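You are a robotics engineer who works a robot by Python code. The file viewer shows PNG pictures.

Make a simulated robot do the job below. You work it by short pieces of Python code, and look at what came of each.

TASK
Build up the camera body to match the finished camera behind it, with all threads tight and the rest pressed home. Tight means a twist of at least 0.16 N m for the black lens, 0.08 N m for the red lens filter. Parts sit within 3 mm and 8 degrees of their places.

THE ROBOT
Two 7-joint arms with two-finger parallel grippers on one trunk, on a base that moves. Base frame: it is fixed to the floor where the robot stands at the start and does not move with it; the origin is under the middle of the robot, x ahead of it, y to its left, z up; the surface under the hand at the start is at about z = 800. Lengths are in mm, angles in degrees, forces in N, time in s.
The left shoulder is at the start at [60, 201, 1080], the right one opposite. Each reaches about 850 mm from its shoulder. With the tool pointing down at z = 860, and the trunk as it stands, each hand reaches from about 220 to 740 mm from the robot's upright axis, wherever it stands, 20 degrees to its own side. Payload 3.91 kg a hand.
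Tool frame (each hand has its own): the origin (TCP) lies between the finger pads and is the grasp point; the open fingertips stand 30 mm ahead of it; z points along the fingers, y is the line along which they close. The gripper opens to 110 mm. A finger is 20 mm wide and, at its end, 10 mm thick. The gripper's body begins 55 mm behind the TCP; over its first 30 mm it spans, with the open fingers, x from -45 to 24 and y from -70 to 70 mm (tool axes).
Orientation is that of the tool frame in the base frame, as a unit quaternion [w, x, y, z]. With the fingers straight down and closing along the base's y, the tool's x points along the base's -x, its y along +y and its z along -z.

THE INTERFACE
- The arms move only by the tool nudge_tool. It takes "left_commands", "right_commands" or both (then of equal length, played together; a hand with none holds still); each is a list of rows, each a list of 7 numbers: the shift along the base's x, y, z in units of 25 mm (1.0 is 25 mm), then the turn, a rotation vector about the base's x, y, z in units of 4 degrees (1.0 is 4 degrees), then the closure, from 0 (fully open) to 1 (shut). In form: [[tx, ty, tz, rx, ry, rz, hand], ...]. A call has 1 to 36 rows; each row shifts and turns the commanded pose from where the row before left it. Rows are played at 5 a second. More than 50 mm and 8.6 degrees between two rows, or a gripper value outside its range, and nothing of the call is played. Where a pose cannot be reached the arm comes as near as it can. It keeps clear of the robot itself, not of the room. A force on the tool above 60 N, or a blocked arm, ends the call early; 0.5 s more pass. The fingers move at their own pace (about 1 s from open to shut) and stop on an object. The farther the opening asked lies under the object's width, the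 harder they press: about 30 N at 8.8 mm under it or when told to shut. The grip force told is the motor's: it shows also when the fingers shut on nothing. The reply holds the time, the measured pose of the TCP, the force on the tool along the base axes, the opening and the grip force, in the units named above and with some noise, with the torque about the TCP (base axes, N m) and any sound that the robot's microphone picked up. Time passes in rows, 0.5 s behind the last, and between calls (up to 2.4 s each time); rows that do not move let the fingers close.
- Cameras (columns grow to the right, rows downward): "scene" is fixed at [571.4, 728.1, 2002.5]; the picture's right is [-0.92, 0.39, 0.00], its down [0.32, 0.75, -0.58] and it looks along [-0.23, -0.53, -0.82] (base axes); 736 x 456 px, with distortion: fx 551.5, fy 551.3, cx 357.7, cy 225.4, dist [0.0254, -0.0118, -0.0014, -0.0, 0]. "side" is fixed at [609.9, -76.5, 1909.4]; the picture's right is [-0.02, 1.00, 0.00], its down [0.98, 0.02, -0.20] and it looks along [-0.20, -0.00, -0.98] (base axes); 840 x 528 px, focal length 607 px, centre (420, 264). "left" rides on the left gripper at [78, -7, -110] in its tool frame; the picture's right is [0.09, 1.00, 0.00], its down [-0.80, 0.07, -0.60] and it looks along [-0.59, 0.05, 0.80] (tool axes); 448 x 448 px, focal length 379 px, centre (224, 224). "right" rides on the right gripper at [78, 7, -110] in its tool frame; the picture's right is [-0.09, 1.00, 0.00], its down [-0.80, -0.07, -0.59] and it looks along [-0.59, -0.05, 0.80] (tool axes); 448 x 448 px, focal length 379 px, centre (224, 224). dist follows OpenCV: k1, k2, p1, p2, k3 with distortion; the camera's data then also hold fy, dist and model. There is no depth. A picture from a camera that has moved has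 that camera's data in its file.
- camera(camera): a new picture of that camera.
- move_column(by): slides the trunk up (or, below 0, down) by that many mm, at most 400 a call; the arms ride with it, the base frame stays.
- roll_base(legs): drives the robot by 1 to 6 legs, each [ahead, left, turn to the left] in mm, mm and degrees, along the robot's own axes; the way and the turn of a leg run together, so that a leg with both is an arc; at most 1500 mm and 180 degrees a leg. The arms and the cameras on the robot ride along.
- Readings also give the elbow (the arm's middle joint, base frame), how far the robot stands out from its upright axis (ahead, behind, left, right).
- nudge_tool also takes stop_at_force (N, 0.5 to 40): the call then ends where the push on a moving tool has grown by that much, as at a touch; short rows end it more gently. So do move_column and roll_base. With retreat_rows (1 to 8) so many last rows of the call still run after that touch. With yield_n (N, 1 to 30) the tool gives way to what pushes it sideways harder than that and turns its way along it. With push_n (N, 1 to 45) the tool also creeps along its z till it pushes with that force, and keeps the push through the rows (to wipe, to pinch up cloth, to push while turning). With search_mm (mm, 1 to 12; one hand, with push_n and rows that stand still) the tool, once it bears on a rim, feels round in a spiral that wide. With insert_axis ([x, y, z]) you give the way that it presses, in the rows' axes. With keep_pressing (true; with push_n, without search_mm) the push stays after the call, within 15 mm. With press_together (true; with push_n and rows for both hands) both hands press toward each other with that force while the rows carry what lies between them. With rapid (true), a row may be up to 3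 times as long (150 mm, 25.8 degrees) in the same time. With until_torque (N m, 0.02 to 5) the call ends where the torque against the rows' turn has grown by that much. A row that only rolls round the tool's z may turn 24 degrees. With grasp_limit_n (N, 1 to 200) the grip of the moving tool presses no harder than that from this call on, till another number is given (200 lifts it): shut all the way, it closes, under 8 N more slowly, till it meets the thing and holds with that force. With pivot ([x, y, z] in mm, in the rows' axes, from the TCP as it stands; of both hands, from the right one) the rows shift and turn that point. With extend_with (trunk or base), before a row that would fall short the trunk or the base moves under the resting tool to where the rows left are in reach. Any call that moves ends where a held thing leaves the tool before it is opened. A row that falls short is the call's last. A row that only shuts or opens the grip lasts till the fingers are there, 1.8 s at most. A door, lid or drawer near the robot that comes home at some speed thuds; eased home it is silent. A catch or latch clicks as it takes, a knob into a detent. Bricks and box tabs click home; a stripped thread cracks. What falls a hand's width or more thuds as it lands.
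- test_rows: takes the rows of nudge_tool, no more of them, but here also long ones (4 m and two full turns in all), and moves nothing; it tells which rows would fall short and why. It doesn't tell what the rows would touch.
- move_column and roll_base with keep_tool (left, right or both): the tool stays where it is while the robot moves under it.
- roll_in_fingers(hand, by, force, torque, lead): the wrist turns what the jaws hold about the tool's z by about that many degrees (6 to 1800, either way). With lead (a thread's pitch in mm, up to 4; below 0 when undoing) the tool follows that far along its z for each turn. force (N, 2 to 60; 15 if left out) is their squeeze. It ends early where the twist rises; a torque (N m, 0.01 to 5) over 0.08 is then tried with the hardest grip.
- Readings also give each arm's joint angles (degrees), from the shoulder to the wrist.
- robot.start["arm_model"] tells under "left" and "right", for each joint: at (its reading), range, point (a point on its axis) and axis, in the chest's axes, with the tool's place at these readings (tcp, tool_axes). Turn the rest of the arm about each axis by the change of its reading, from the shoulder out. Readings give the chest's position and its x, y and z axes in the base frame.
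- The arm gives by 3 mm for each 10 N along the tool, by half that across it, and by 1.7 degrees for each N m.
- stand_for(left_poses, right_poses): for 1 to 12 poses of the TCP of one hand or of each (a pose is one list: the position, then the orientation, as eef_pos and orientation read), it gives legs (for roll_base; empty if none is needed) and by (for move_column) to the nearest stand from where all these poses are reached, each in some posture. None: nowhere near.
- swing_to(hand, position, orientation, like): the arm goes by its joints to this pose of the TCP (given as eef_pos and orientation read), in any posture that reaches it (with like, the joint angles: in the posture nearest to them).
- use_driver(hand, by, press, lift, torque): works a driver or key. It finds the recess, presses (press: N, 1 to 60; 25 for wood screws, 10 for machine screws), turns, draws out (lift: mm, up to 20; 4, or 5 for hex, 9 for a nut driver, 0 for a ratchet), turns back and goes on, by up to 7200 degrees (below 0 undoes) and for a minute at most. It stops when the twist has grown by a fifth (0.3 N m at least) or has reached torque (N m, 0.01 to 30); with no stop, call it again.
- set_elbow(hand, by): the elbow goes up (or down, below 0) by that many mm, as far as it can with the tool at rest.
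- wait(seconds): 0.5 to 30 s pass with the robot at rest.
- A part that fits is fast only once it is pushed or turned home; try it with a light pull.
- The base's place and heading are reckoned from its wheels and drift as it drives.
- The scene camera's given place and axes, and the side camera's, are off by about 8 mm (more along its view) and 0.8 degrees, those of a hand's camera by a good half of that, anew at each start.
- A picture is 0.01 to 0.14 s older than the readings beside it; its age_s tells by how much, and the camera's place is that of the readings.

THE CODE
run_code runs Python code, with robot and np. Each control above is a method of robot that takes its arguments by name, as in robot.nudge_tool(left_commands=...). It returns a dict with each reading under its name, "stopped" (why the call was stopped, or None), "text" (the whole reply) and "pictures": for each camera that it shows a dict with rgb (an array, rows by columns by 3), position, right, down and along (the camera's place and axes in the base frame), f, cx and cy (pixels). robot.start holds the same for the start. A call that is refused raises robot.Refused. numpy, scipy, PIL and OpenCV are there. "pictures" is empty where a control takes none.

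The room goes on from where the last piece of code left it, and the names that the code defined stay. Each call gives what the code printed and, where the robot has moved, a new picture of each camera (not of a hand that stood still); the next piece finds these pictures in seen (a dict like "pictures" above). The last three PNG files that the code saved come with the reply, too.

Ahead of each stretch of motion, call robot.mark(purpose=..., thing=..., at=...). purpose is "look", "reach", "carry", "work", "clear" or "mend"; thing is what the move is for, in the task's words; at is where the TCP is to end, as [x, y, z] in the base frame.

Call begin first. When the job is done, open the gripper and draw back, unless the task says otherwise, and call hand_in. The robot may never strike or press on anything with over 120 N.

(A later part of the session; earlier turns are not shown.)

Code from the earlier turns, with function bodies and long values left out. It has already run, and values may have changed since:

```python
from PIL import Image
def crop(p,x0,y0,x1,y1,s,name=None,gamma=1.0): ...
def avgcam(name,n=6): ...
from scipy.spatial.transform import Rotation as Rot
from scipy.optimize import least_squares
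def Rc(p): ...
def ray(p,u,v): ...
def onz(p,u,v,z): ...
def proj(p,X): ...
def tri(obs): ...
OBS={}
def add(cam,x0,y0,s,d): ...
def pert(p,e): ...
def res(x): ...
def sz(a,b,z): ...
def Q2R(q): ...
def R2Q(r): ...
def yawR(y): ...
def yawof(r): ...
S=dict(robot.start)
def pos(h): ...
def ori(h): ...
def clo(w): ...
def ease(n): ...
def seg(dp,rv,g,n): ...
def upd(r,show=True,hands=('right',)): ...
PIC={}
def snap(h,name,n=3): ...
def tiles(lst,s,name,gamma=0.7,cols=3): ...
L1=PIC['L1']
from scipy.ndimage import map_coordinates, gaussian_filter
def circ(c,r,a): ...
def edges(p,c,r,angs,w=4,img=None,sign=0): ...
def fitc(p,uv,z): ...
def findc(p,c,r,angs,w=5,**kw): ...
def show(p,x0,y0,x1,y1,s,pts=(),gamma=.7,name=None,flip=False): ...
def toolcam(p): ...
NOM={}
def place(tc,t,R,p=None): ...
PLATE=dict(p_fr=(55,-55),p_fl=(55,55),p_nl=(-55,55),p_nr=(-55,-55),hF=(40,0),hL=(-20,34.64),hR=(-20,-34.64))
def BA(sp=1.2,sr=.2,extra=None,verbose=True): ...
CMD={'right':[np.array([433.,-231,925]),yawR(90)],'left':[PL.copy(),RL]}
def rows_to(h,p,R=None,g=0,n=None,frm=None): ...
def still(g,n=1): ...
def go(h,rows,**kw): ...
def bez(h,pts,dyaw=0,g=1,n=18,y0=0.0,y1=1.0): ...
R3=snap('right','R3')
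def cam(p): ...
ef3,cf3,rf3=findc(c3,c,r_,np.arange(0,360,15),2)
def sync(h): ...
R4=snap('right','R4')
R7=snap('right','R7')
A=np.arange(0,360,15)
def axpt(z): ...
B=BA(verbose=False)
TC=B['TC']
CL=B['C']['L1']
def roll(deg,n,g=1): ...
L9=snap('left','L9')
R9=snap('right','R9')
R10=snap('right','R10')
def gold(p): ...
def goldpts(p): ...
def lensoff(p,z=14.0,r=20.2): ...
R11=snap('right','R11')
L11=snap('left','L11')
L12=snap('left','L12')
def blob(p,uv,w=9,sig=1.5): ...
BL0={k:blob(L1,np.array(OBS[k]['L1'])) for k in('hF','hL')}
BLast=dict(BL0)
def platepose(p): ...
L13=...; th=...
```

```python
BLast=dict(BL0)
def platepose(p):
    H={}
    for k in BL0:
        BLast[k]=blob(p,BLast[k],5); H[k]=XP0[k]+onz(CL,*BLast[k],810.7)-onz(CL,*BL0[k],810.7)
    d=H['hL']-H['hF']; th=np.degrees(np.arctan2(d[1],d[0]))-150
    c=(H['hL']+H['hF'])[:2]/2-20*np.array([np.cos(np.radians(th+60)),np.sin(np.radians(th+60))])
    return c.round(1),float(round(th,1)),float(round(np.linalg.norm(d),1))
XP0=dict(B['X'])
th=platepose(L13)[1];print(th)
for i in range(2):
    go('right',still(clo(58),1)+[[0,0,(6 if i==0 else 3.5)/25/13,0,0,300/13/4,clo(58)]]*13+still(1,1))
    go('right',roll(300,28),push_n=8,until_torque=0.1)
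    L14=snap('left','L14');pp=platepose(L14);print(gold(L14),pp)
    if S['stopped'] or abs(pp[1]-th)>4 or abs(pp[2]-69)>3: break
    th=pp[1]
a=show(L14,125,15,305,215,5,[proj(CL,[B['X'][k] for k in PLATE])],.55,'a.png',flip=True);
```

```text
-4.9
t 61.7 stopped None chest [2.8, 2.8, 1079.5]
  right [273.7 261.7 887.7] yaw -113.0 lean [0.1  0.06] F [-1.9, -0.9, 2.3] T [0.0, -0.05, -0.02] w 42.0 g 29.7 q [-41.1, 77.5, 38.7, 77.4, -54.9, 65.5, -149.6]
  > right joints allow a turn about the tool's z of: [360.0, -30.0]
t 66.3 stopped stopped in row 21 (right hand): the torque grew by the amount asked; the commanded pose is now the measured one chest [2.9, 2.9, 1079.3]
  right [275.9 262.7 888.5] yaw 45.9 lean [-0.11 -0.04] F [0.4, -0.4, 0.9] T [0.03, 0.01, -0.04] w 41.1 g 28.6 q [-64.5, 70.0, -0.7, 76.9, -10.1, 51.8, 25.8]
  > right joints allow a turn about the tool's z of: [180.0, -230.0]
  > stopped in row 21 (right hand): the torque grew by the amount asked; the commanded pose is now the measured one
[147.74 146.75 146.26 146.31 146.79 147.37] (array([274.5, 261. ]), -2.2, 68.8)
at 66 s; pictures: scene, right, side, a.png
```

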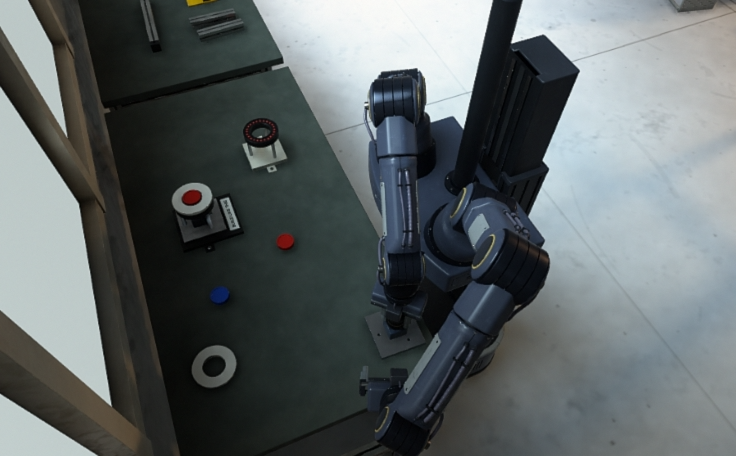

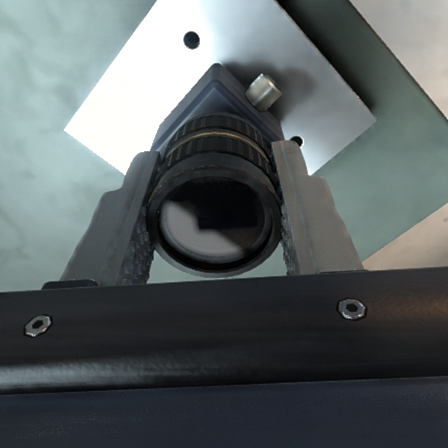

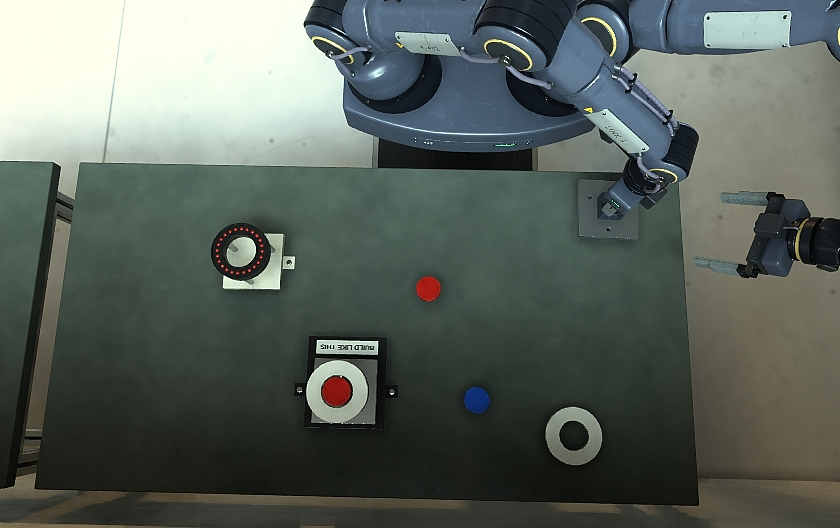

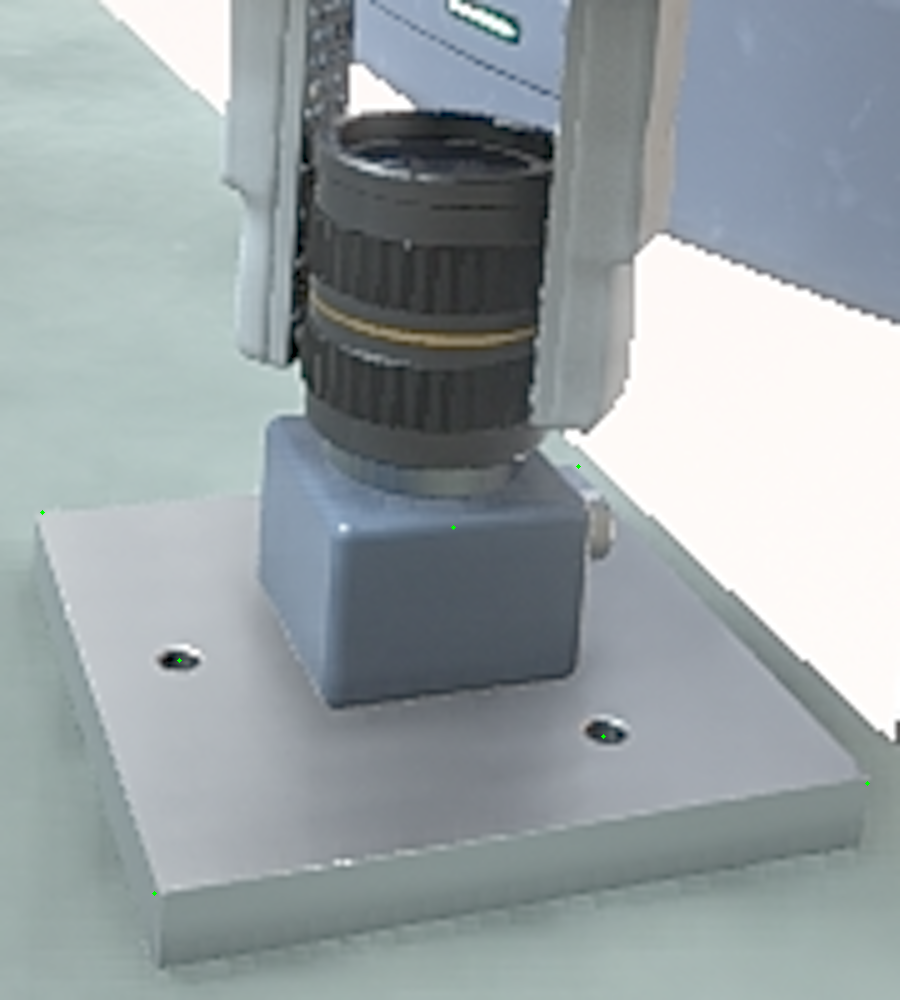

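```python
go('right',still(1,3)+roll(30,25),push_n=20,until_torque=0.27)
L15=snap('left','L15');print(gold(L15),platepose(L15))
R15=snap('right','R15');print(lensoff(R15))
Image.fromarray(np.hstack([show(p,175,100,260,215,7,[],.55,flip=True) for p in (L14,L15)])).save('a.png')
```

```text
t 68.8 stopped stopped in row 7 (right hand): the torque grew by the amount asked; the commanded pose is now the measured one chest [2.9, 3.1, 1079.2]
  right [276.1 263.5 878.2] yaw 43.0 lean [0.28 0.23] F [1.1, 0.9, 0.2] T [0.03, -0.06, -0.01] w 41.1 g 27.8 q [-64.8, 70.9, -1.6, 77.0, -9.5, 50.1, 28.3]
  > right joints allow a turn about the tool's z of: [180.0, -230.0]
  > stopped in row 7 (right hand): the torque grew by the amount asked; the commanded pose is now the measured one
[147.47 146.74 146.18 146.12 146.27 146.95] (array([275.9, 261.1]), -1.9, 68.8)
(array([-0.93, -0.42]), np.float64(0.07))
at 69 s; pictures: scene, right, side, a.png
```

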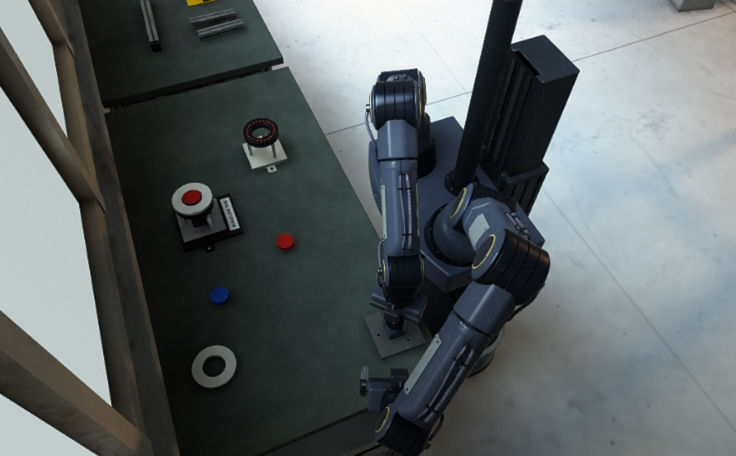

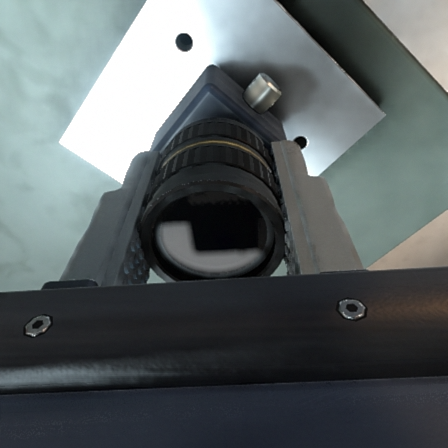

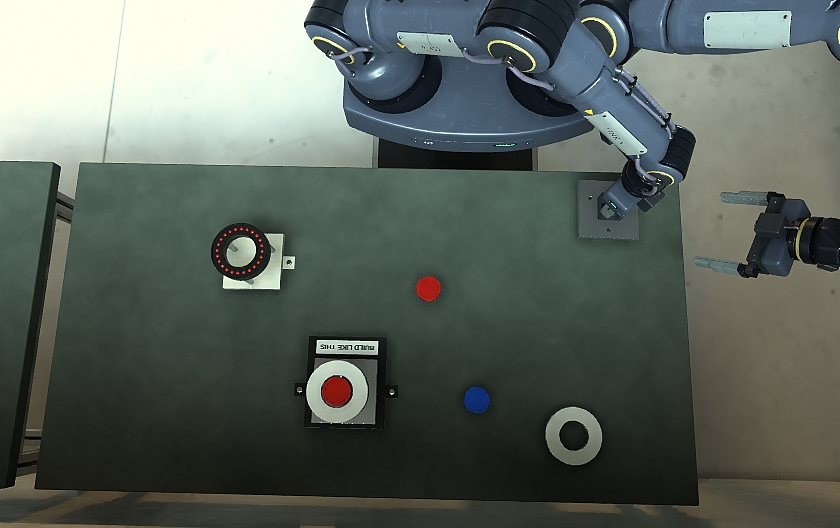

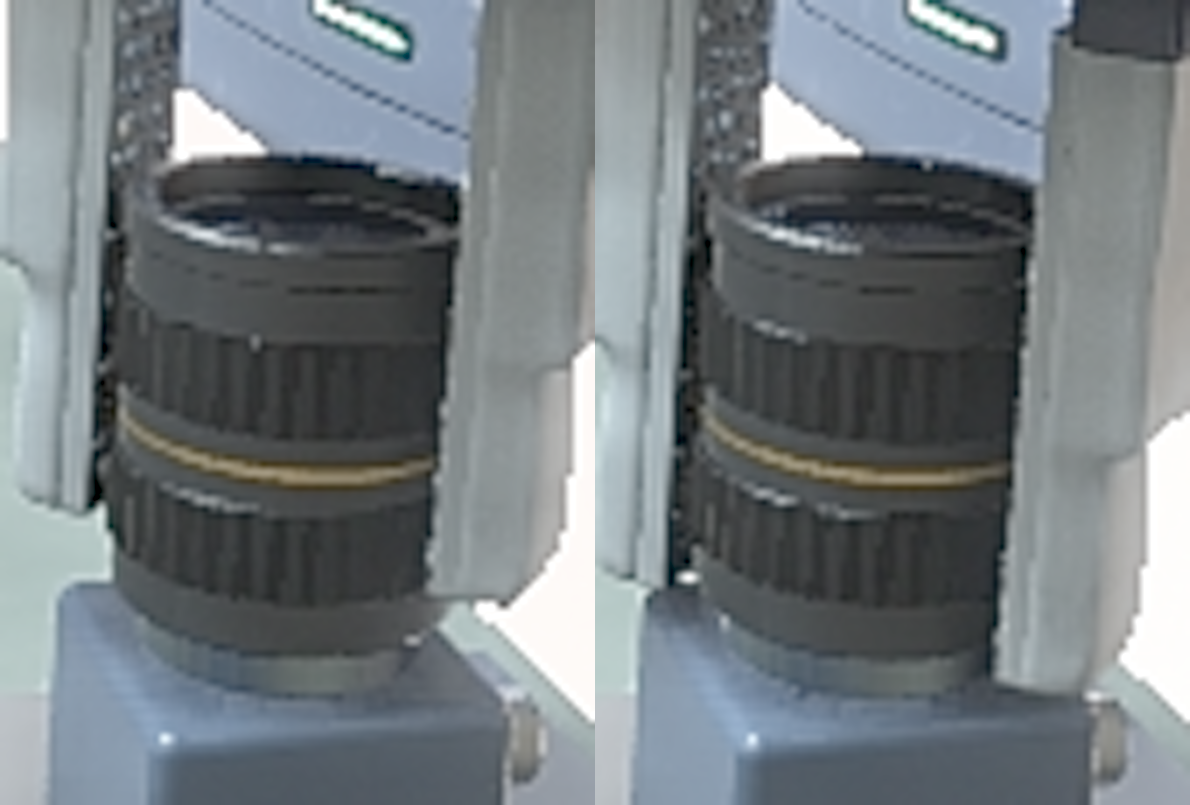

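```python
go('right',[[0,0,-1.8/25,0,0,0,1]]*2+roll(1.2,3)+still(1,2))
L16=snap('left','L16');print(gold(L16),platepose(L16))
Image.fromarray(np.hstack([show(p,175,100,260,215,7,[],.55,flip=True) for p in (L15,L16)])).save('a.png')
```

```text
t 70.2 stopped None chest [2.7, 2.6, 1079.6]
  right [276.  263.4 878.2] yaw 42.5 lean [0.28 0.23] F [1.5, -1.3, 8.1] T [0.02, 0.01, 0.25] w 41.1 g 27.4 q [-64.9, 71.0, -1.7, 77.0, -9.4, 50.0, 28.8]
  > left_mean force: [0.02, -0.09, -0.09]
  > right_mean force: [1.91, -1.45, 8.01]
  > right joints allow a turn about the tool's z of: [180.0, -230.0]
[147.51 146.71 146.13 146.1  146.26 147.02] (array([275.6, 261.2]), -2.2, 68.7)
at 70 s; pictures: scene, side, a.png
```

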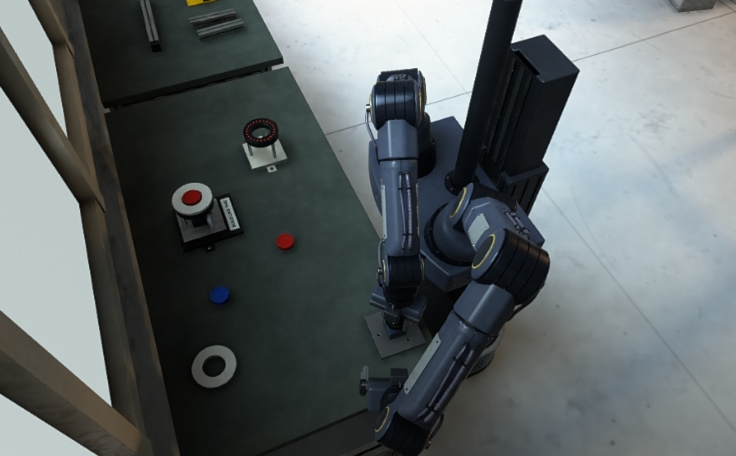

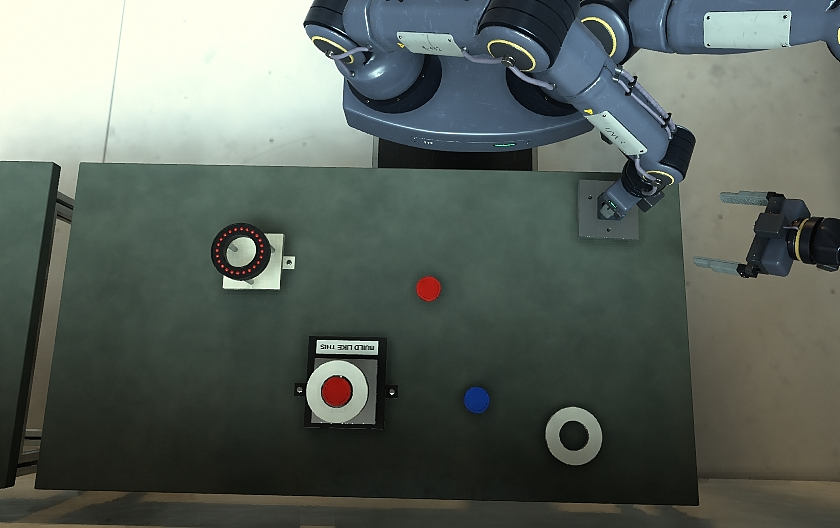

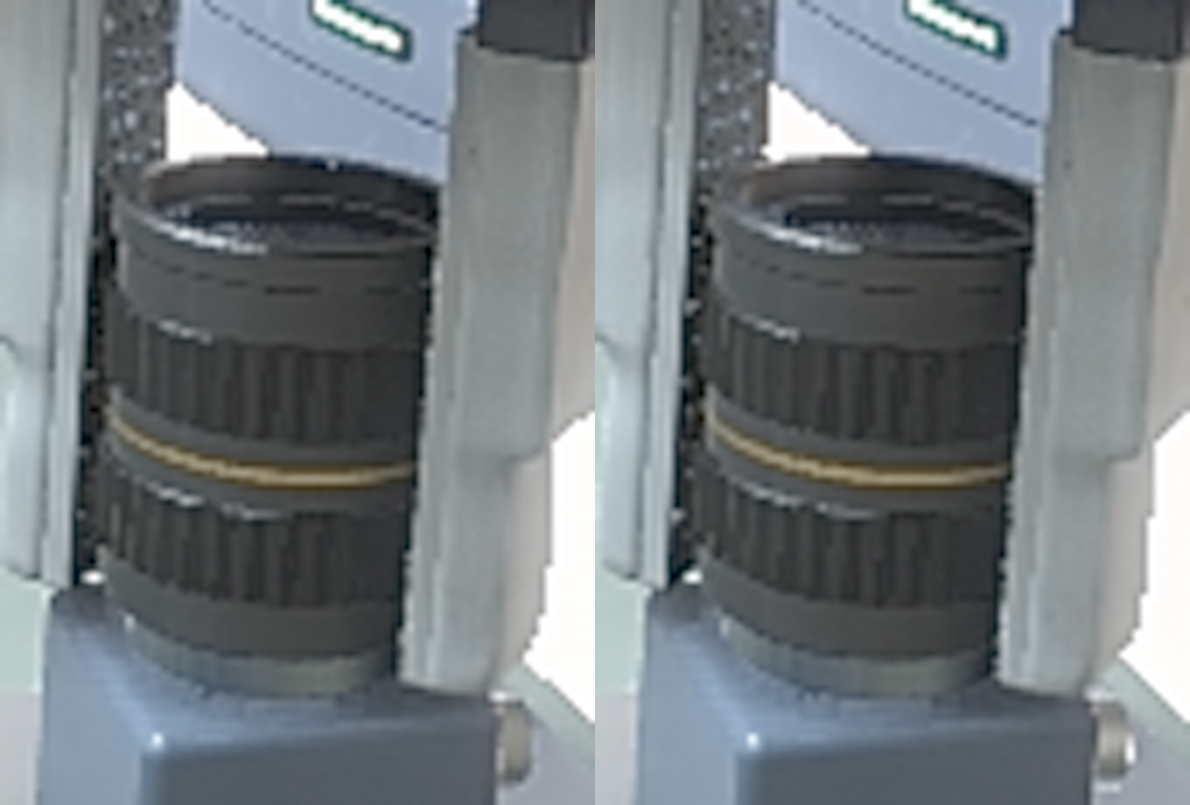

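```python
robot.mark(purpose='clear',thing='black lens',at=[276,263,945])
go('right',[[0,0,3.5/25,0,0,0,clo(66)]]+still(clo(66),1))
L17=snap('left','L17')
sync('right'); y=yawof(ori('right'))
robot.mark(purpose='reach',thing='red lens filter',at=[432.6,-70.3,870])
lean=np.degrees((yawR(y)*ori('right').inv()).as_rotvec())
rows=[[0,0,28/25,0,0,0,clo(66)]]*2; CMD['right']=[pos('right')+[0,0,56],yawR(y)]
rows+=bez('right',[[280,255,975],[432.6,-70.3,960],[432.6,-70.3,868]],140-y,clo(66),15)
for r_ in rows[2:6]: r_[3]+=lean[0]/16; r_[4]+=lean[1]/16
go('right',rows)
R18=snap('right','R18');L18=snap('left','L18');print(platepose(L18))
c18=cam(R18)
e18,c,r_=findc(c18,[432.6,-70.3,814],22.3,np.arange(50,231,10),5,img=R18['rgb'][...,0]-R18['rgb'][...,1],sign=-1)
show(R18,130,60,300,230,6,[e18,proj(c18,circ(c,r_,A))],name='a.png')
c4=cam(R4)
show(R4,0,165,110,285,8,[proj(c4,circ(c,r_,A)),proj(c4,circ(c-[0,0,9],r_,A))],name='b.png')
show(L18,170,95,265,200,10,[proj(CL,circ([275.6,261.2,896],21,A))],.55,'c.png',flip=True);
```

```text
t 71.2 stopped None chest [2.8, 3.0, 1079.5]
  right [275.7 263.2 878.5] yaw 41.8 lean [0.39 0.27] F [-0.3, 0.0, -0.4] T [-0.02, 0.03, -0.01] w 66.2 g 0.1 q [-64.9, 70.9, -1.8, 77.1, -9.2, 50.0, 29.2]
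  > right joints allow a turn about the tool's z of: [180.0, -230.0]
t 75.1 stopped None chest [2.9, 1.4, 1079.3]
  right [432.2 -70.6 870.9] yaw 140.1 lean [-0.01 -0.36] F [-0.4, 0.0, 0.5] T [-0.01, -0.01, 0.01] w 66.2 g 0.0 q [-9.9, 47.9, 10.8, 105.7, -43.2, 42.2, -86.1]
  > right joints allow a turn about the tool's z of: [340.0, -100.0]
(array([275.3, 260.8]), -2.5, 68.6)
circle [432.25 -69.94 814.  ] 22.23 0.04
at 75 s; pictures: scene, right, side, a.png, b.png, c.png
```

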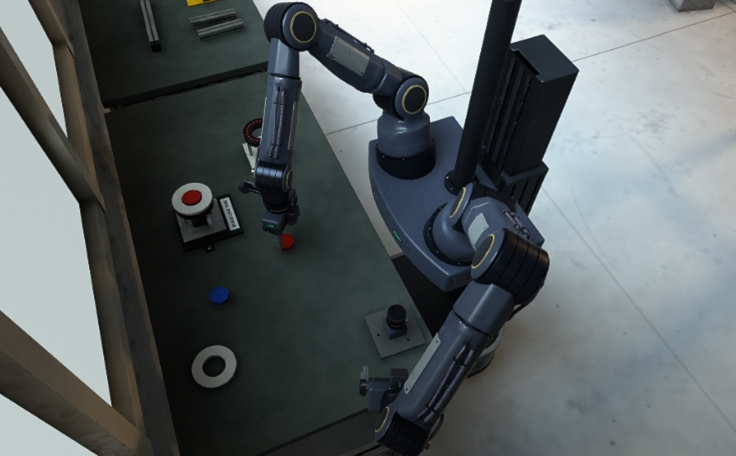

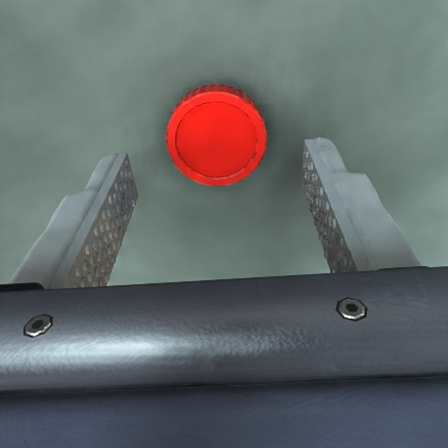

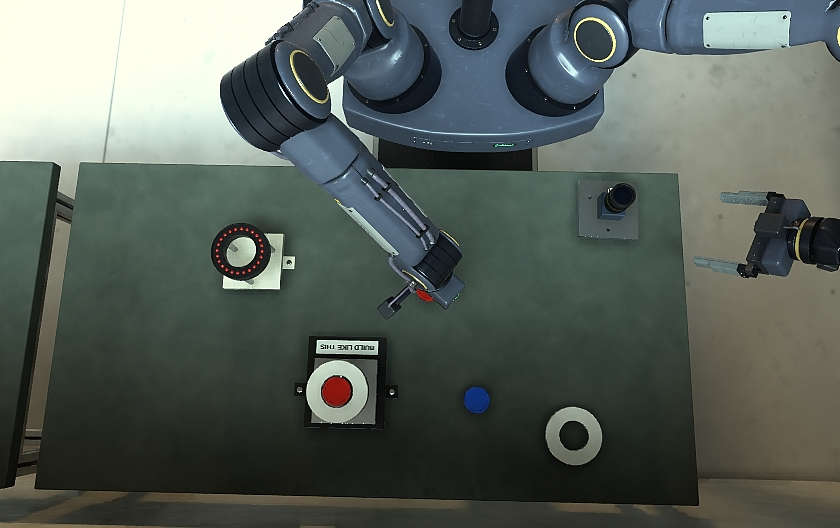

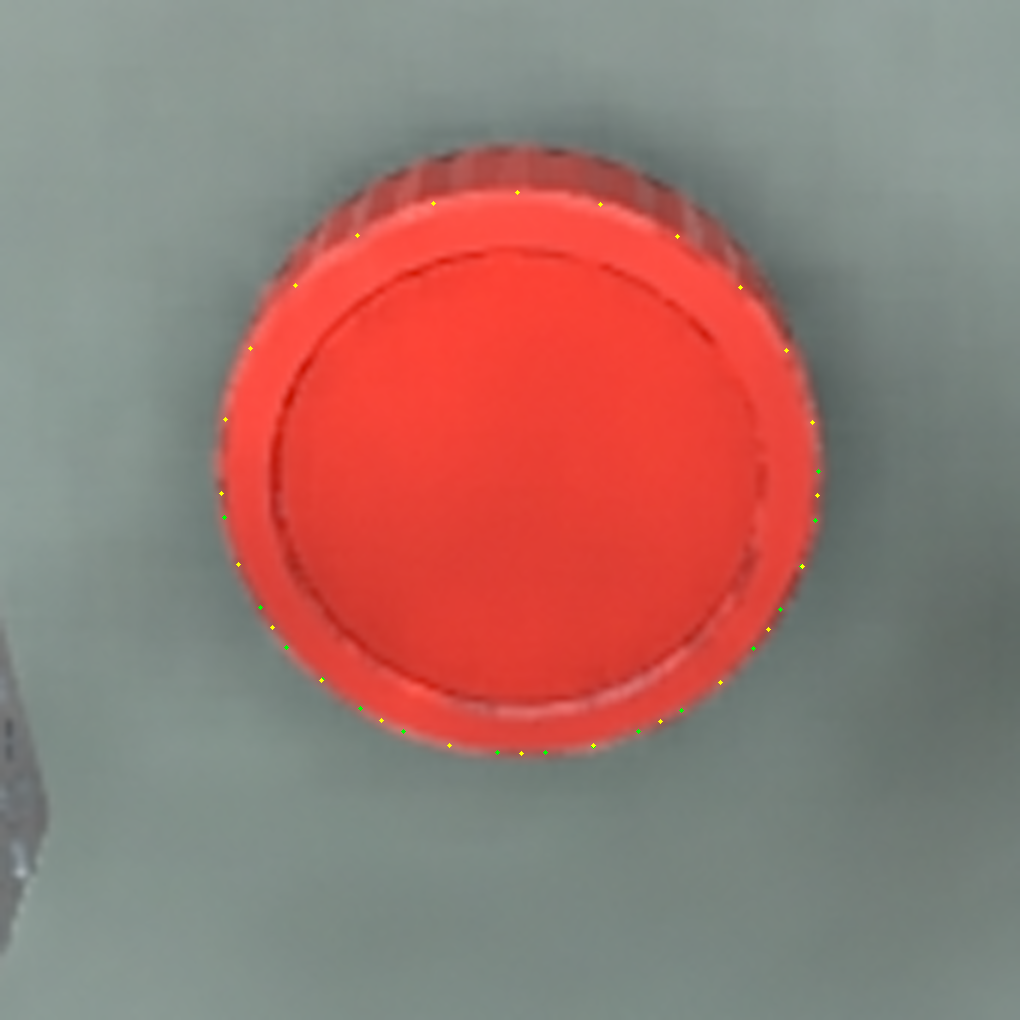

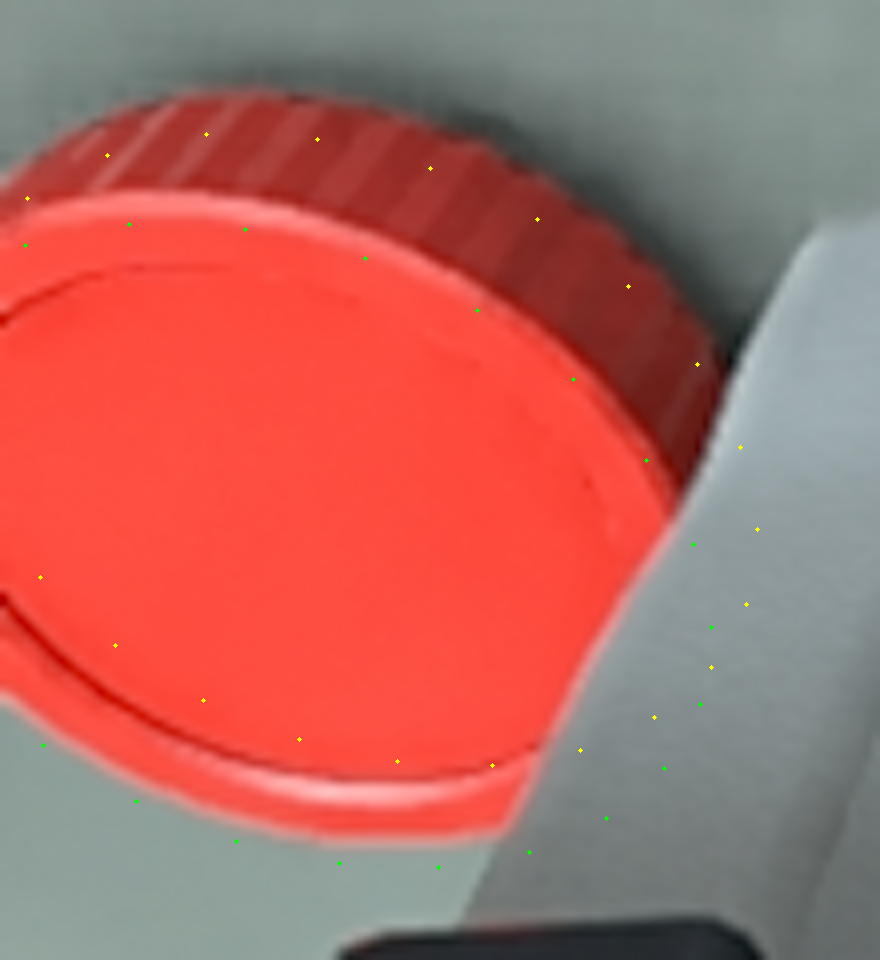

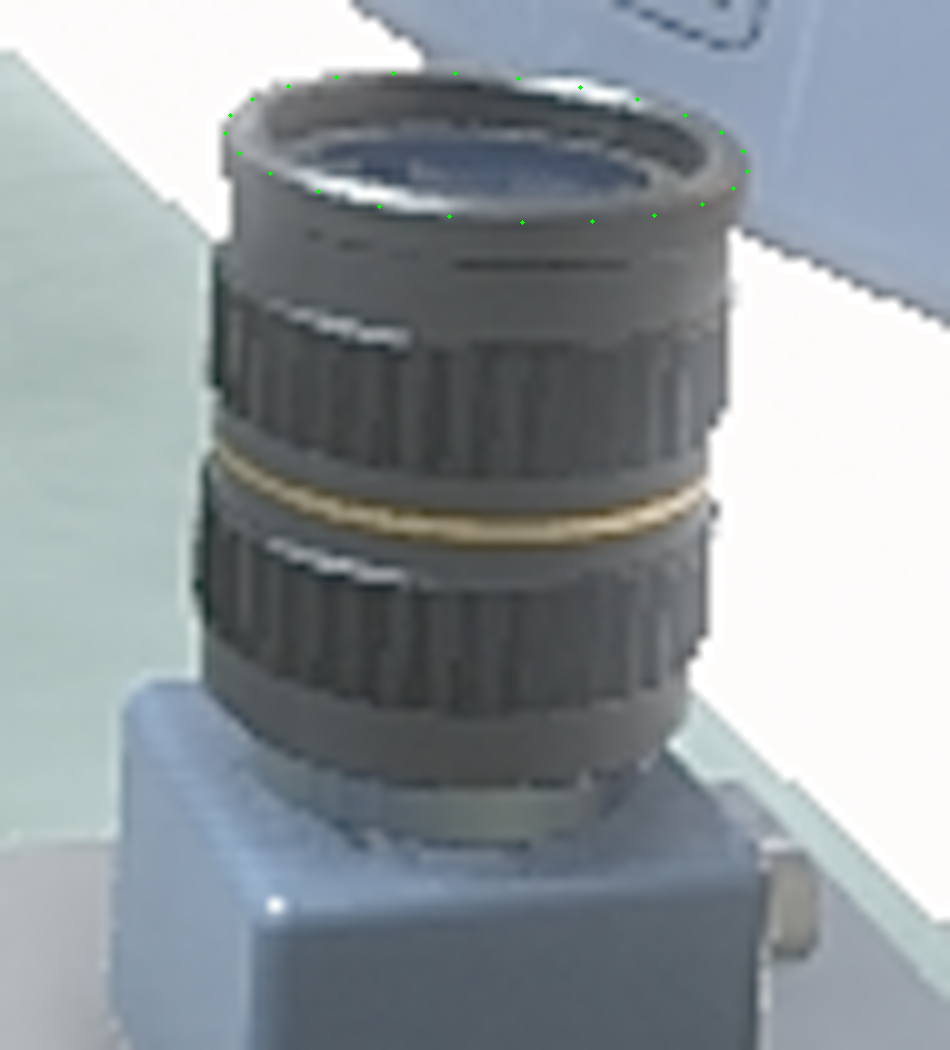

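```python
def tcp_from_cam(p):
    n=NOM[p['cam']]; R=Rot.from_matrix(Rc(p).T@Rc(n)); return p['position']-R.apply(n['position']),R
for k,p in PIC.items():
    if p['cam']=='right':
        t_,R_=tcp_from_cam(p); print(k,p['tcp'],(t_-p['tcp']).round(1),np.degrees((R_*p['R'].inv()).as_rotvec()).round(2))
c,r_,_=fitc(c4,[(a/8,165+b/8) for a,b in((0,700),(370,845),(500,835),(200,197),(480,290),(660,490))],813)
e4=np.vstack([edges(c4,c,r_,np.arange(60,141,10),3,img=R4['rgb'][...,0]-R4['rgb'][...,1],sign=-1),[(a/8,165+b/8) for a,b in((200,197),(480,290),(660,490))]]); e4=e4[e4[:,0]>3]
for z in (811,812,813,814,815):
    print(z,[ (f[0][:2].round(1).tolist(),round(f[1],2)) for f in (fitc(cam(R3),ef3,z),fitc(c4,e4,z),fitc(c18,e18,z))])
```

```text
R1 [ 433.1 -230.9  925.5] [ 0.1 -0.1  1.1] [-0.07  0.17  0.02]
R0 [ 400.2 -193.  1099.7] [ 2.9 -1.4 -1.4] [-0.15 -0.04 -0.08]
R2 [ 435.8 -229.   848.2] [ 1.   1.1 -0.4] [-0.14  0.01 -0.07]
R3 [ 396.6 -108.6  930.2] [-0.2  0.8  1.2] [-0.08  0.04 -0.13]
R4 [ 413.2 -153.1  842.2] [-0.1 -1.7  0.2] [-0.02  0.    0.02]
R5 [ 413.7 -155.1  870.7] [ 0.1 -0.3 -0.7] [-0.05  0.01  0.12]
R6 [290.7 210.7 929.1] [-1.2 -0.2 -0. ] [ 0.    0.12 -0.06]
R7 [275.3 262.5 893.7] [-0.1 -0.4  0.8] [0.   0.24 0.08]
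R9 [273.7 264.  891.5] [ 1.2 -2.1 -0.3] [ 0.03 -0.01  0.05]
R10 [273.8 260.8 890.4] [0.2 1.4 0.2] [ 0.01 -0.07  0.09]
R11 [273.3 261.4 888.9] [ 0.5 -0.7 -0. ] [ 0.2   0.05 -0.16]
R15 [276.1 263.5 878.2] [ 0.6  0.3 -0. ] [ 0.05 -0.05 -0.06]
R18 [432.2 -70.6 870.9] [ 0.3  0.2 -0.2] [0.04 0.02 0.05]
811 [([432.8, -68.7], np.float64(22.67)), ([433.1, -68.0], np.float64(22.5)), ([431.4, -69.0], np.float64(22.65))]
812 [([432.8, -69.2], np.float64(22.57)), ([433.4, -68.9], np.float64(22.33)), ([431.7, -69.3], np.float64(22.51))]
813 [([432.7, -69.7], np.float64(22.47)), ([433.6, -69.9], np.float64(22.16)), ([431.9, -69.6], np.float64(22.37))]
814 [([432.7, -70.1], np.float64(22.36)), ([433.9, -70.9], np.float64(21.99)), ([432.2, -69.9], np.float64(22.23))]
815 [([432.7, -70.6], np.float64(22.26)), ([434.2, -71.8], np.float64(21.82)), ([432.5, -70.3], np.float64(22.09))]
at 75 s; pictures: none, as the robot has not moved
```

```python
def best(p):
    t_,R_=tcp_from_cam(p); return [(t_+p['tcp'])/2,Rot.concatenate([R_,p['R']]).mean()]
CMD['right']=best(R18)
robot.mark(purpose='reach',thing='red lens filter',at=[432,-69.6,834.3])
go('right',rows_to('right',[432.1,-69.6,834.3],yawR(140),clo(60),4)+still(1,3))
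R19=snap('right','R19')
def filt(p):
    t=dict(TC['right'],rgb=p['rgb'])
    e,c,r_=findc(t,[0,0,21.3],22.3,np.arange(125,236,10),5,img=p['rgb'][...,0]-p['rgb'][...,1],sign=-1)
    print('far edge x',round(c[0]-r_,2)); return t,e
t,e=filt(R19)
show(t,120,90,320,260,6,[e,proj(t,circ([0,0,21.3],22.3,A)),proj(t,circ([0,0,31],22.5,np.arange(-60,61,15)))],name='a.png');
```

```text
t 77.4 stopped None chest [3.0, 1.3, 1079.3]
  right [431.  -69.1 832.3] yaw 139.9 lean [0.08 0.22] F [0.1, 0.2, -0.3] T [0.01, 0.01, 0.0] w 43.4 g 30.0 q [-10.0, 53.0, 8.0, 105.6, -46.4, 36.4, -83.4]
  > left_mean force: [-0.26, 0.5, 0.05]
  > right_mean force: [0.04, -0.13, -0.01]
  > right joints allow a turn about the tool's z of: [340.0, -100.0]
circle [-1.44 -0.41 21.3 ] 22.84 0.07
far edge x -24.28
at 77 s; pictures: scene, right, side, a.png
```

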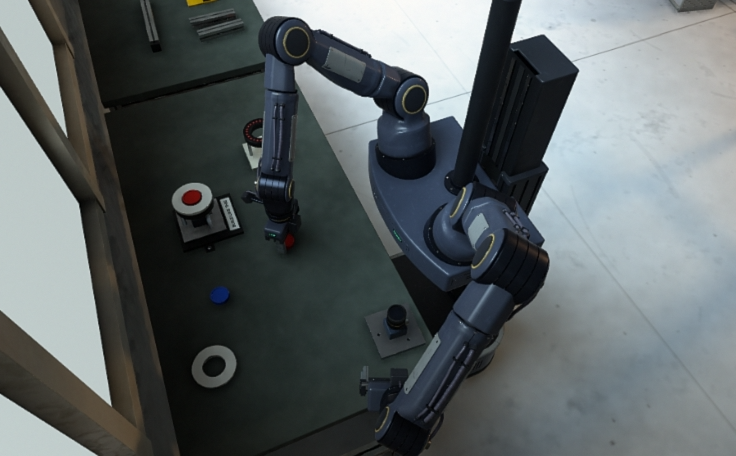

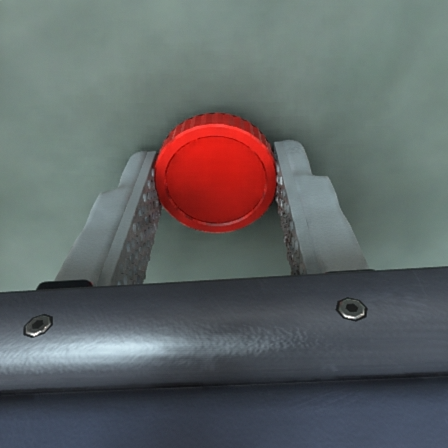

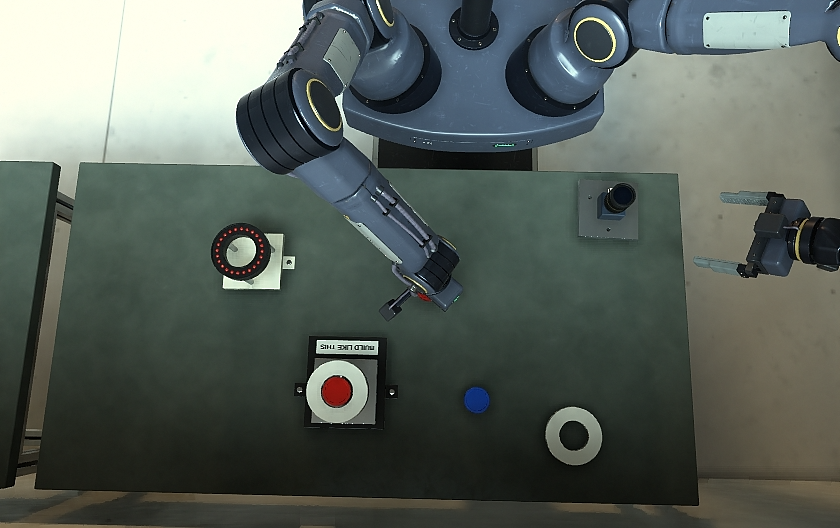

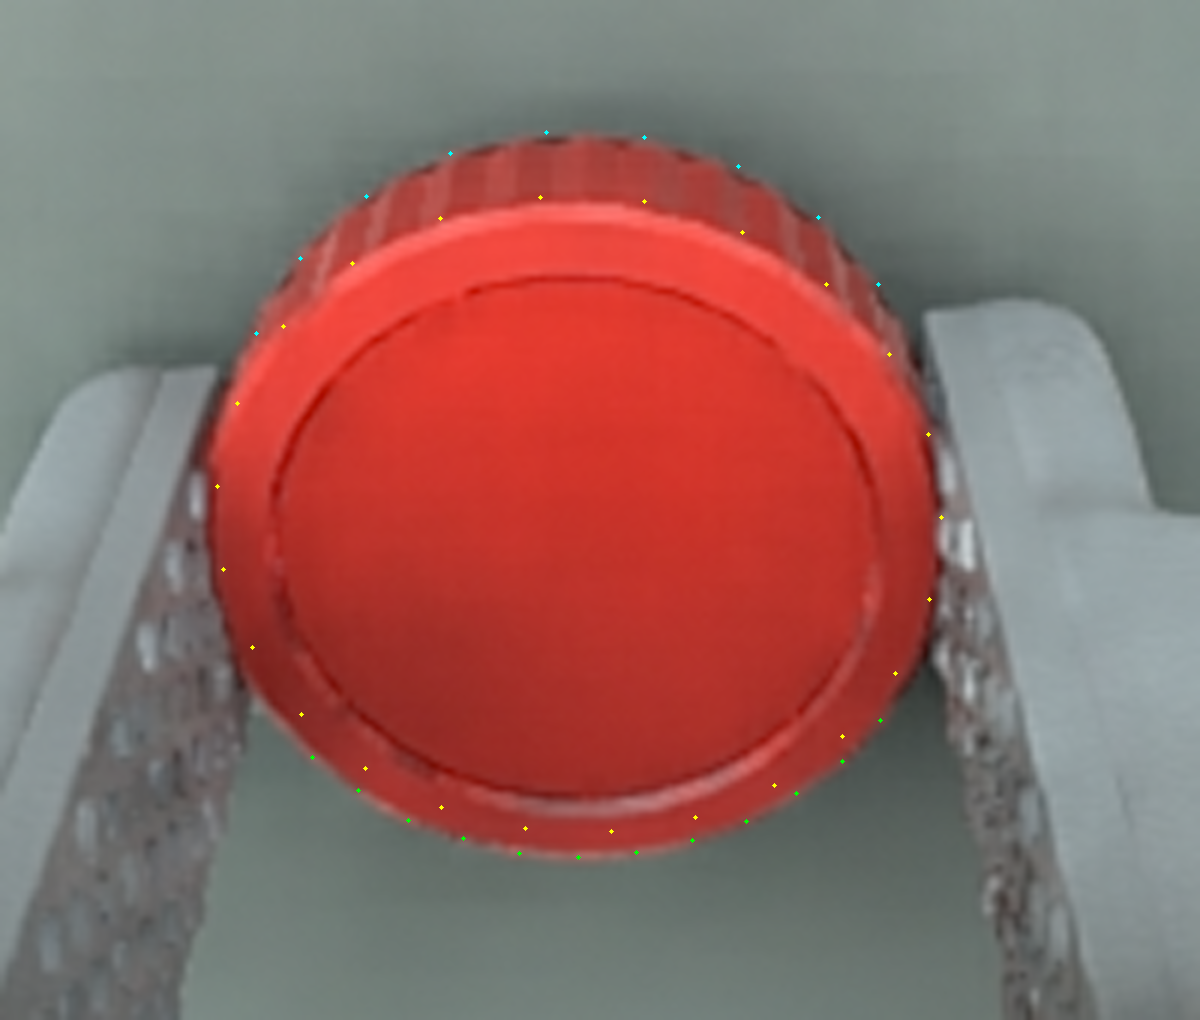

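```python
CMD['right']=[np.array([432.0,-69.4,831.5]),yawR(140)]
robot.mark(purpose='carry',thing='red lens filter',at=[275.3,260.9,928])
rows=rows_to('right',[432,-69.4,850],None,1,3)+bez('right',[[400,0,870],[320,150,900],[300,205,975],[275.3,260.9,950],[275.3,260.9,935]],110,1,24)
W=np.array([432,-69.4,831.5])+np.cumsum(np.array(rows)[:,:3]*25,0); print([(int(np.hypot(w[0]-275,w[1]-261)),int(w[2])) for w in W[-10:]])
assert all(w[2]>934 for w in W if np.hypot(w[0]-275,w[1]-261)<70)
go('right',rows)
R20=snap('right','R20');L20=snap('left','L20');t,e=filt(R20);print(best(R20)[0])
show(L20,160,130,280,240,10,[proj(CL,circ([275.5,261.1,896.3],21,A)),proj(CL,circ([275.5,261.1,best(R20)[0][2]-19.3],22.4,A))],.6,'a.png',flip=True);
```

```text
[(124, 922), (106, 928), (89, 934), (72, 939), (56, 943), (41, 946), (27, 947), (15, 946), (5, 942), (0, 935)]
t 83.3 stopped None chest [1.6, 1.2, 1079.6]
  right [275.3 261.3 935.7] yaw -110.3 lean [-0.13  0.19] F [0.9, -0.2, -0.3] T [-0.04, -0.01, 0.02] w 43.4 g 30.2 q [-41.4, 73.0, 40.7, 76.4, -51.4, 70.1, -154.3]
  > right joints allow a turn about the tool's z of: [360.0, -20.0]
circle [-1.13 -0.34 21.3 ] 22.97 0.06
far edge x -24.1
[275.53019373 261.19828031 935.058935  ]
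at 83 s; pictures: scene, right, side, a.png
```

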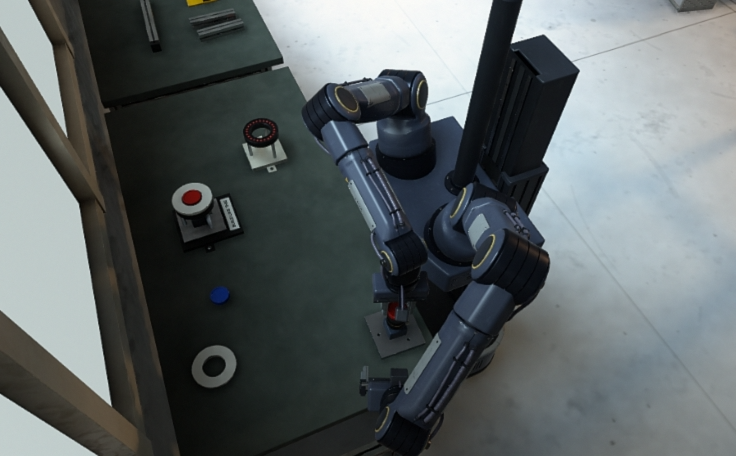

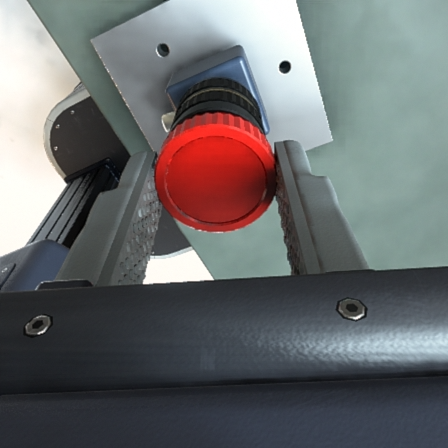

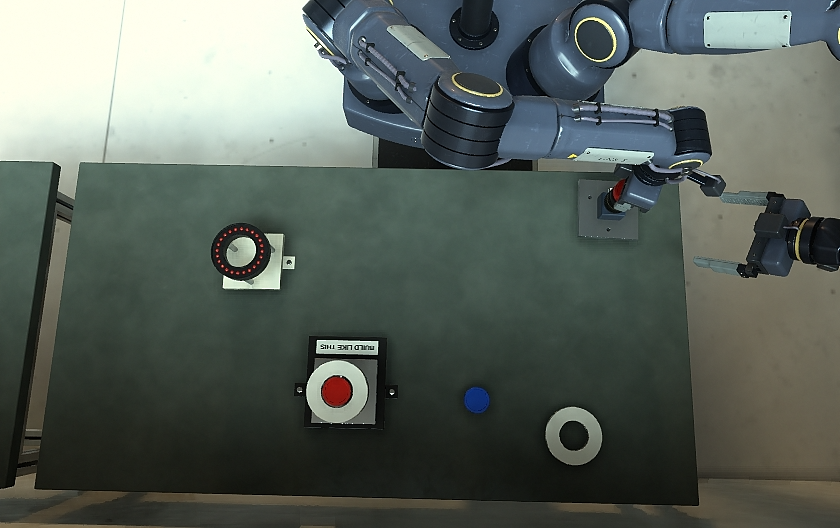

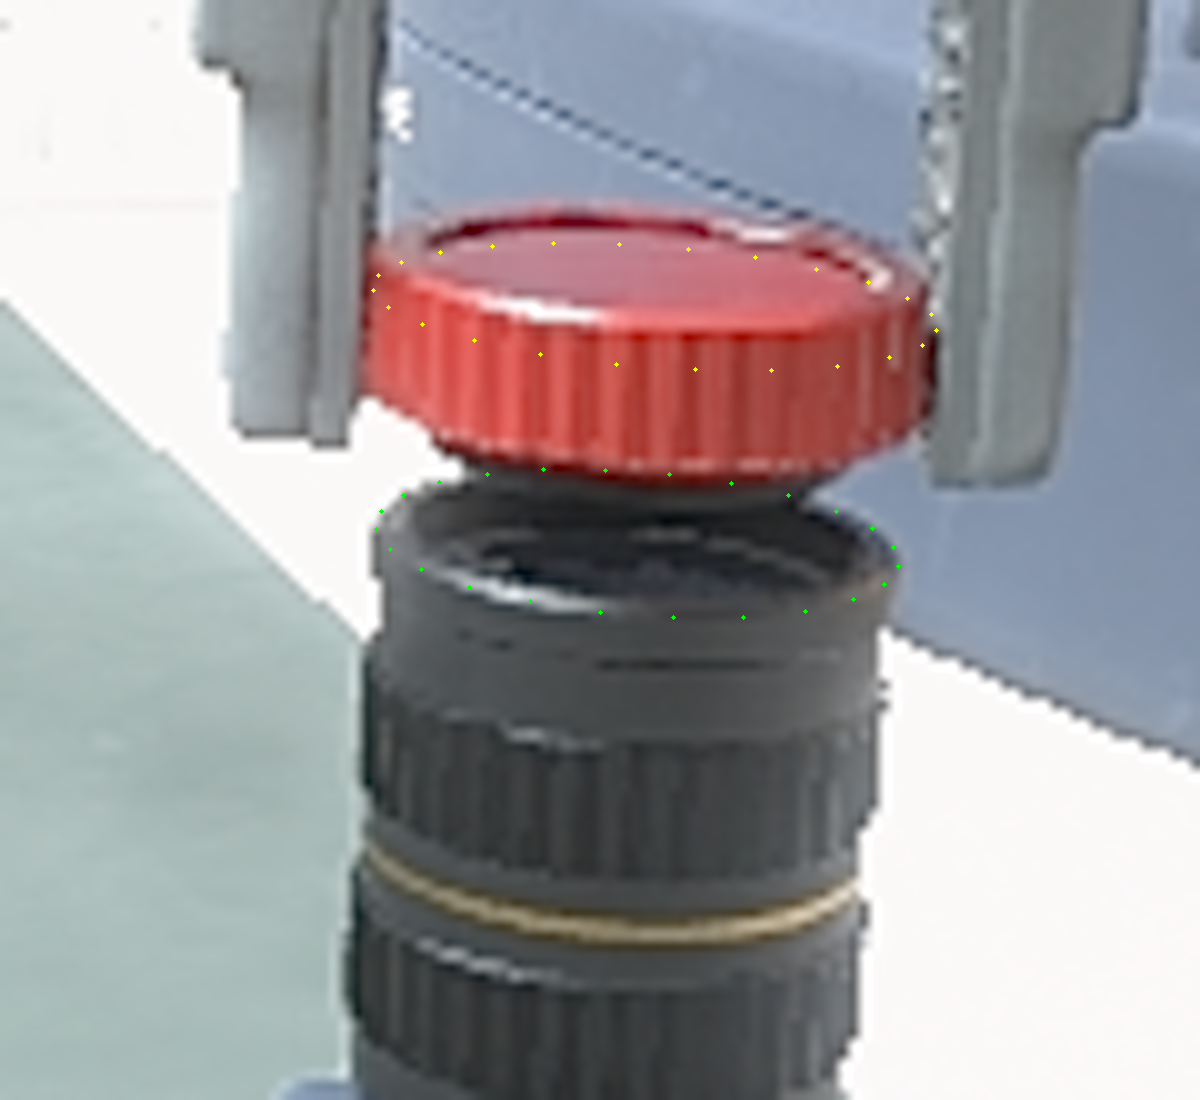

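```python
t=dict(TC['right'],rgb=R20['rgb'])
def ridge(p,t,c,r,angs,w=6):
    im=gaussian_filter(p['rgb'],(0.7,1.2,0)); y=im[...,0]-im[...,2]; out=[]
    for u,v in proj(t,circ(c,r,angs)):
        u=int(u);v=int(v);col=y[v-w:v+w+1,u];k=int(np.clip(np.argmax(col),2,2*w-2));wt=np.clip(col[k-2:k+3]-np.median(col),0,None)+1e-6
        out.append((u+.5,v-w+k-2+(wt*np.arange(5)).sum()/wt.sum()+.5))
    Y=np.array([onz(t,u,v,c[2]) for u,v in out])[:,:2]
    s=least_squares(lambda x:np.linalg.norm(Y-x,axis=1)-r,c[:2],loss='soft_l1',f_scale=.1); return s.x.round(2),np.array(out)
an=np.arange(-50,61,8)
print('R7',ridge(R7,t,[0,0,17.5],20.1,an)[0],'R9',ridge(R9,t,[0,0,17.5],20.1,an)[0])
o,e=ridge(R20,t,[0,0,66.5],20.1,an);print('R20',o)
def plate_in_tool(p,zt,keys=('hF','hL')):
    t=TC[p['cam']];c=cam(p);H=[onz(t,*blob(p,proj(c,B['X'][k])[0],6),zt)[:2] for k in keys]
    M=np.array([PLATE[k] for k in keys])*[1,-1]*0.995; a=np.angle(complex(*(H[1]-H[0]))/complex(*(M[1]-M[0])))
    Rm=np.array([[np.cos(a),-np.sin(a)],[np.sin(a),np.cos(a)]]); return (np.mean(H,0)-Rm@M.mean(0)).round(2),round(np.degrees(a),2),round(np.linalg.norm(H[1]-H[0]),2)
print(plate_in_tool(R20,41.5+85.6),plate_in_tool(R9,-7.5+85.6+2.9,('hF','hR')))
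show(R20,140,30,300,150,7,[e],name='a.png');
```

```text
R7 [ 0.9 -0. ] R9 [1.29 0.07]
R20 [-0.28 -0.54]
(array([-0.21,  0.42]), np.float64(72.71), np.float64(68.91)) (array([1.99, 0.07]), np.float64(-41.97), np.float64(68.06))
at 83 s; pictures: a.png
```

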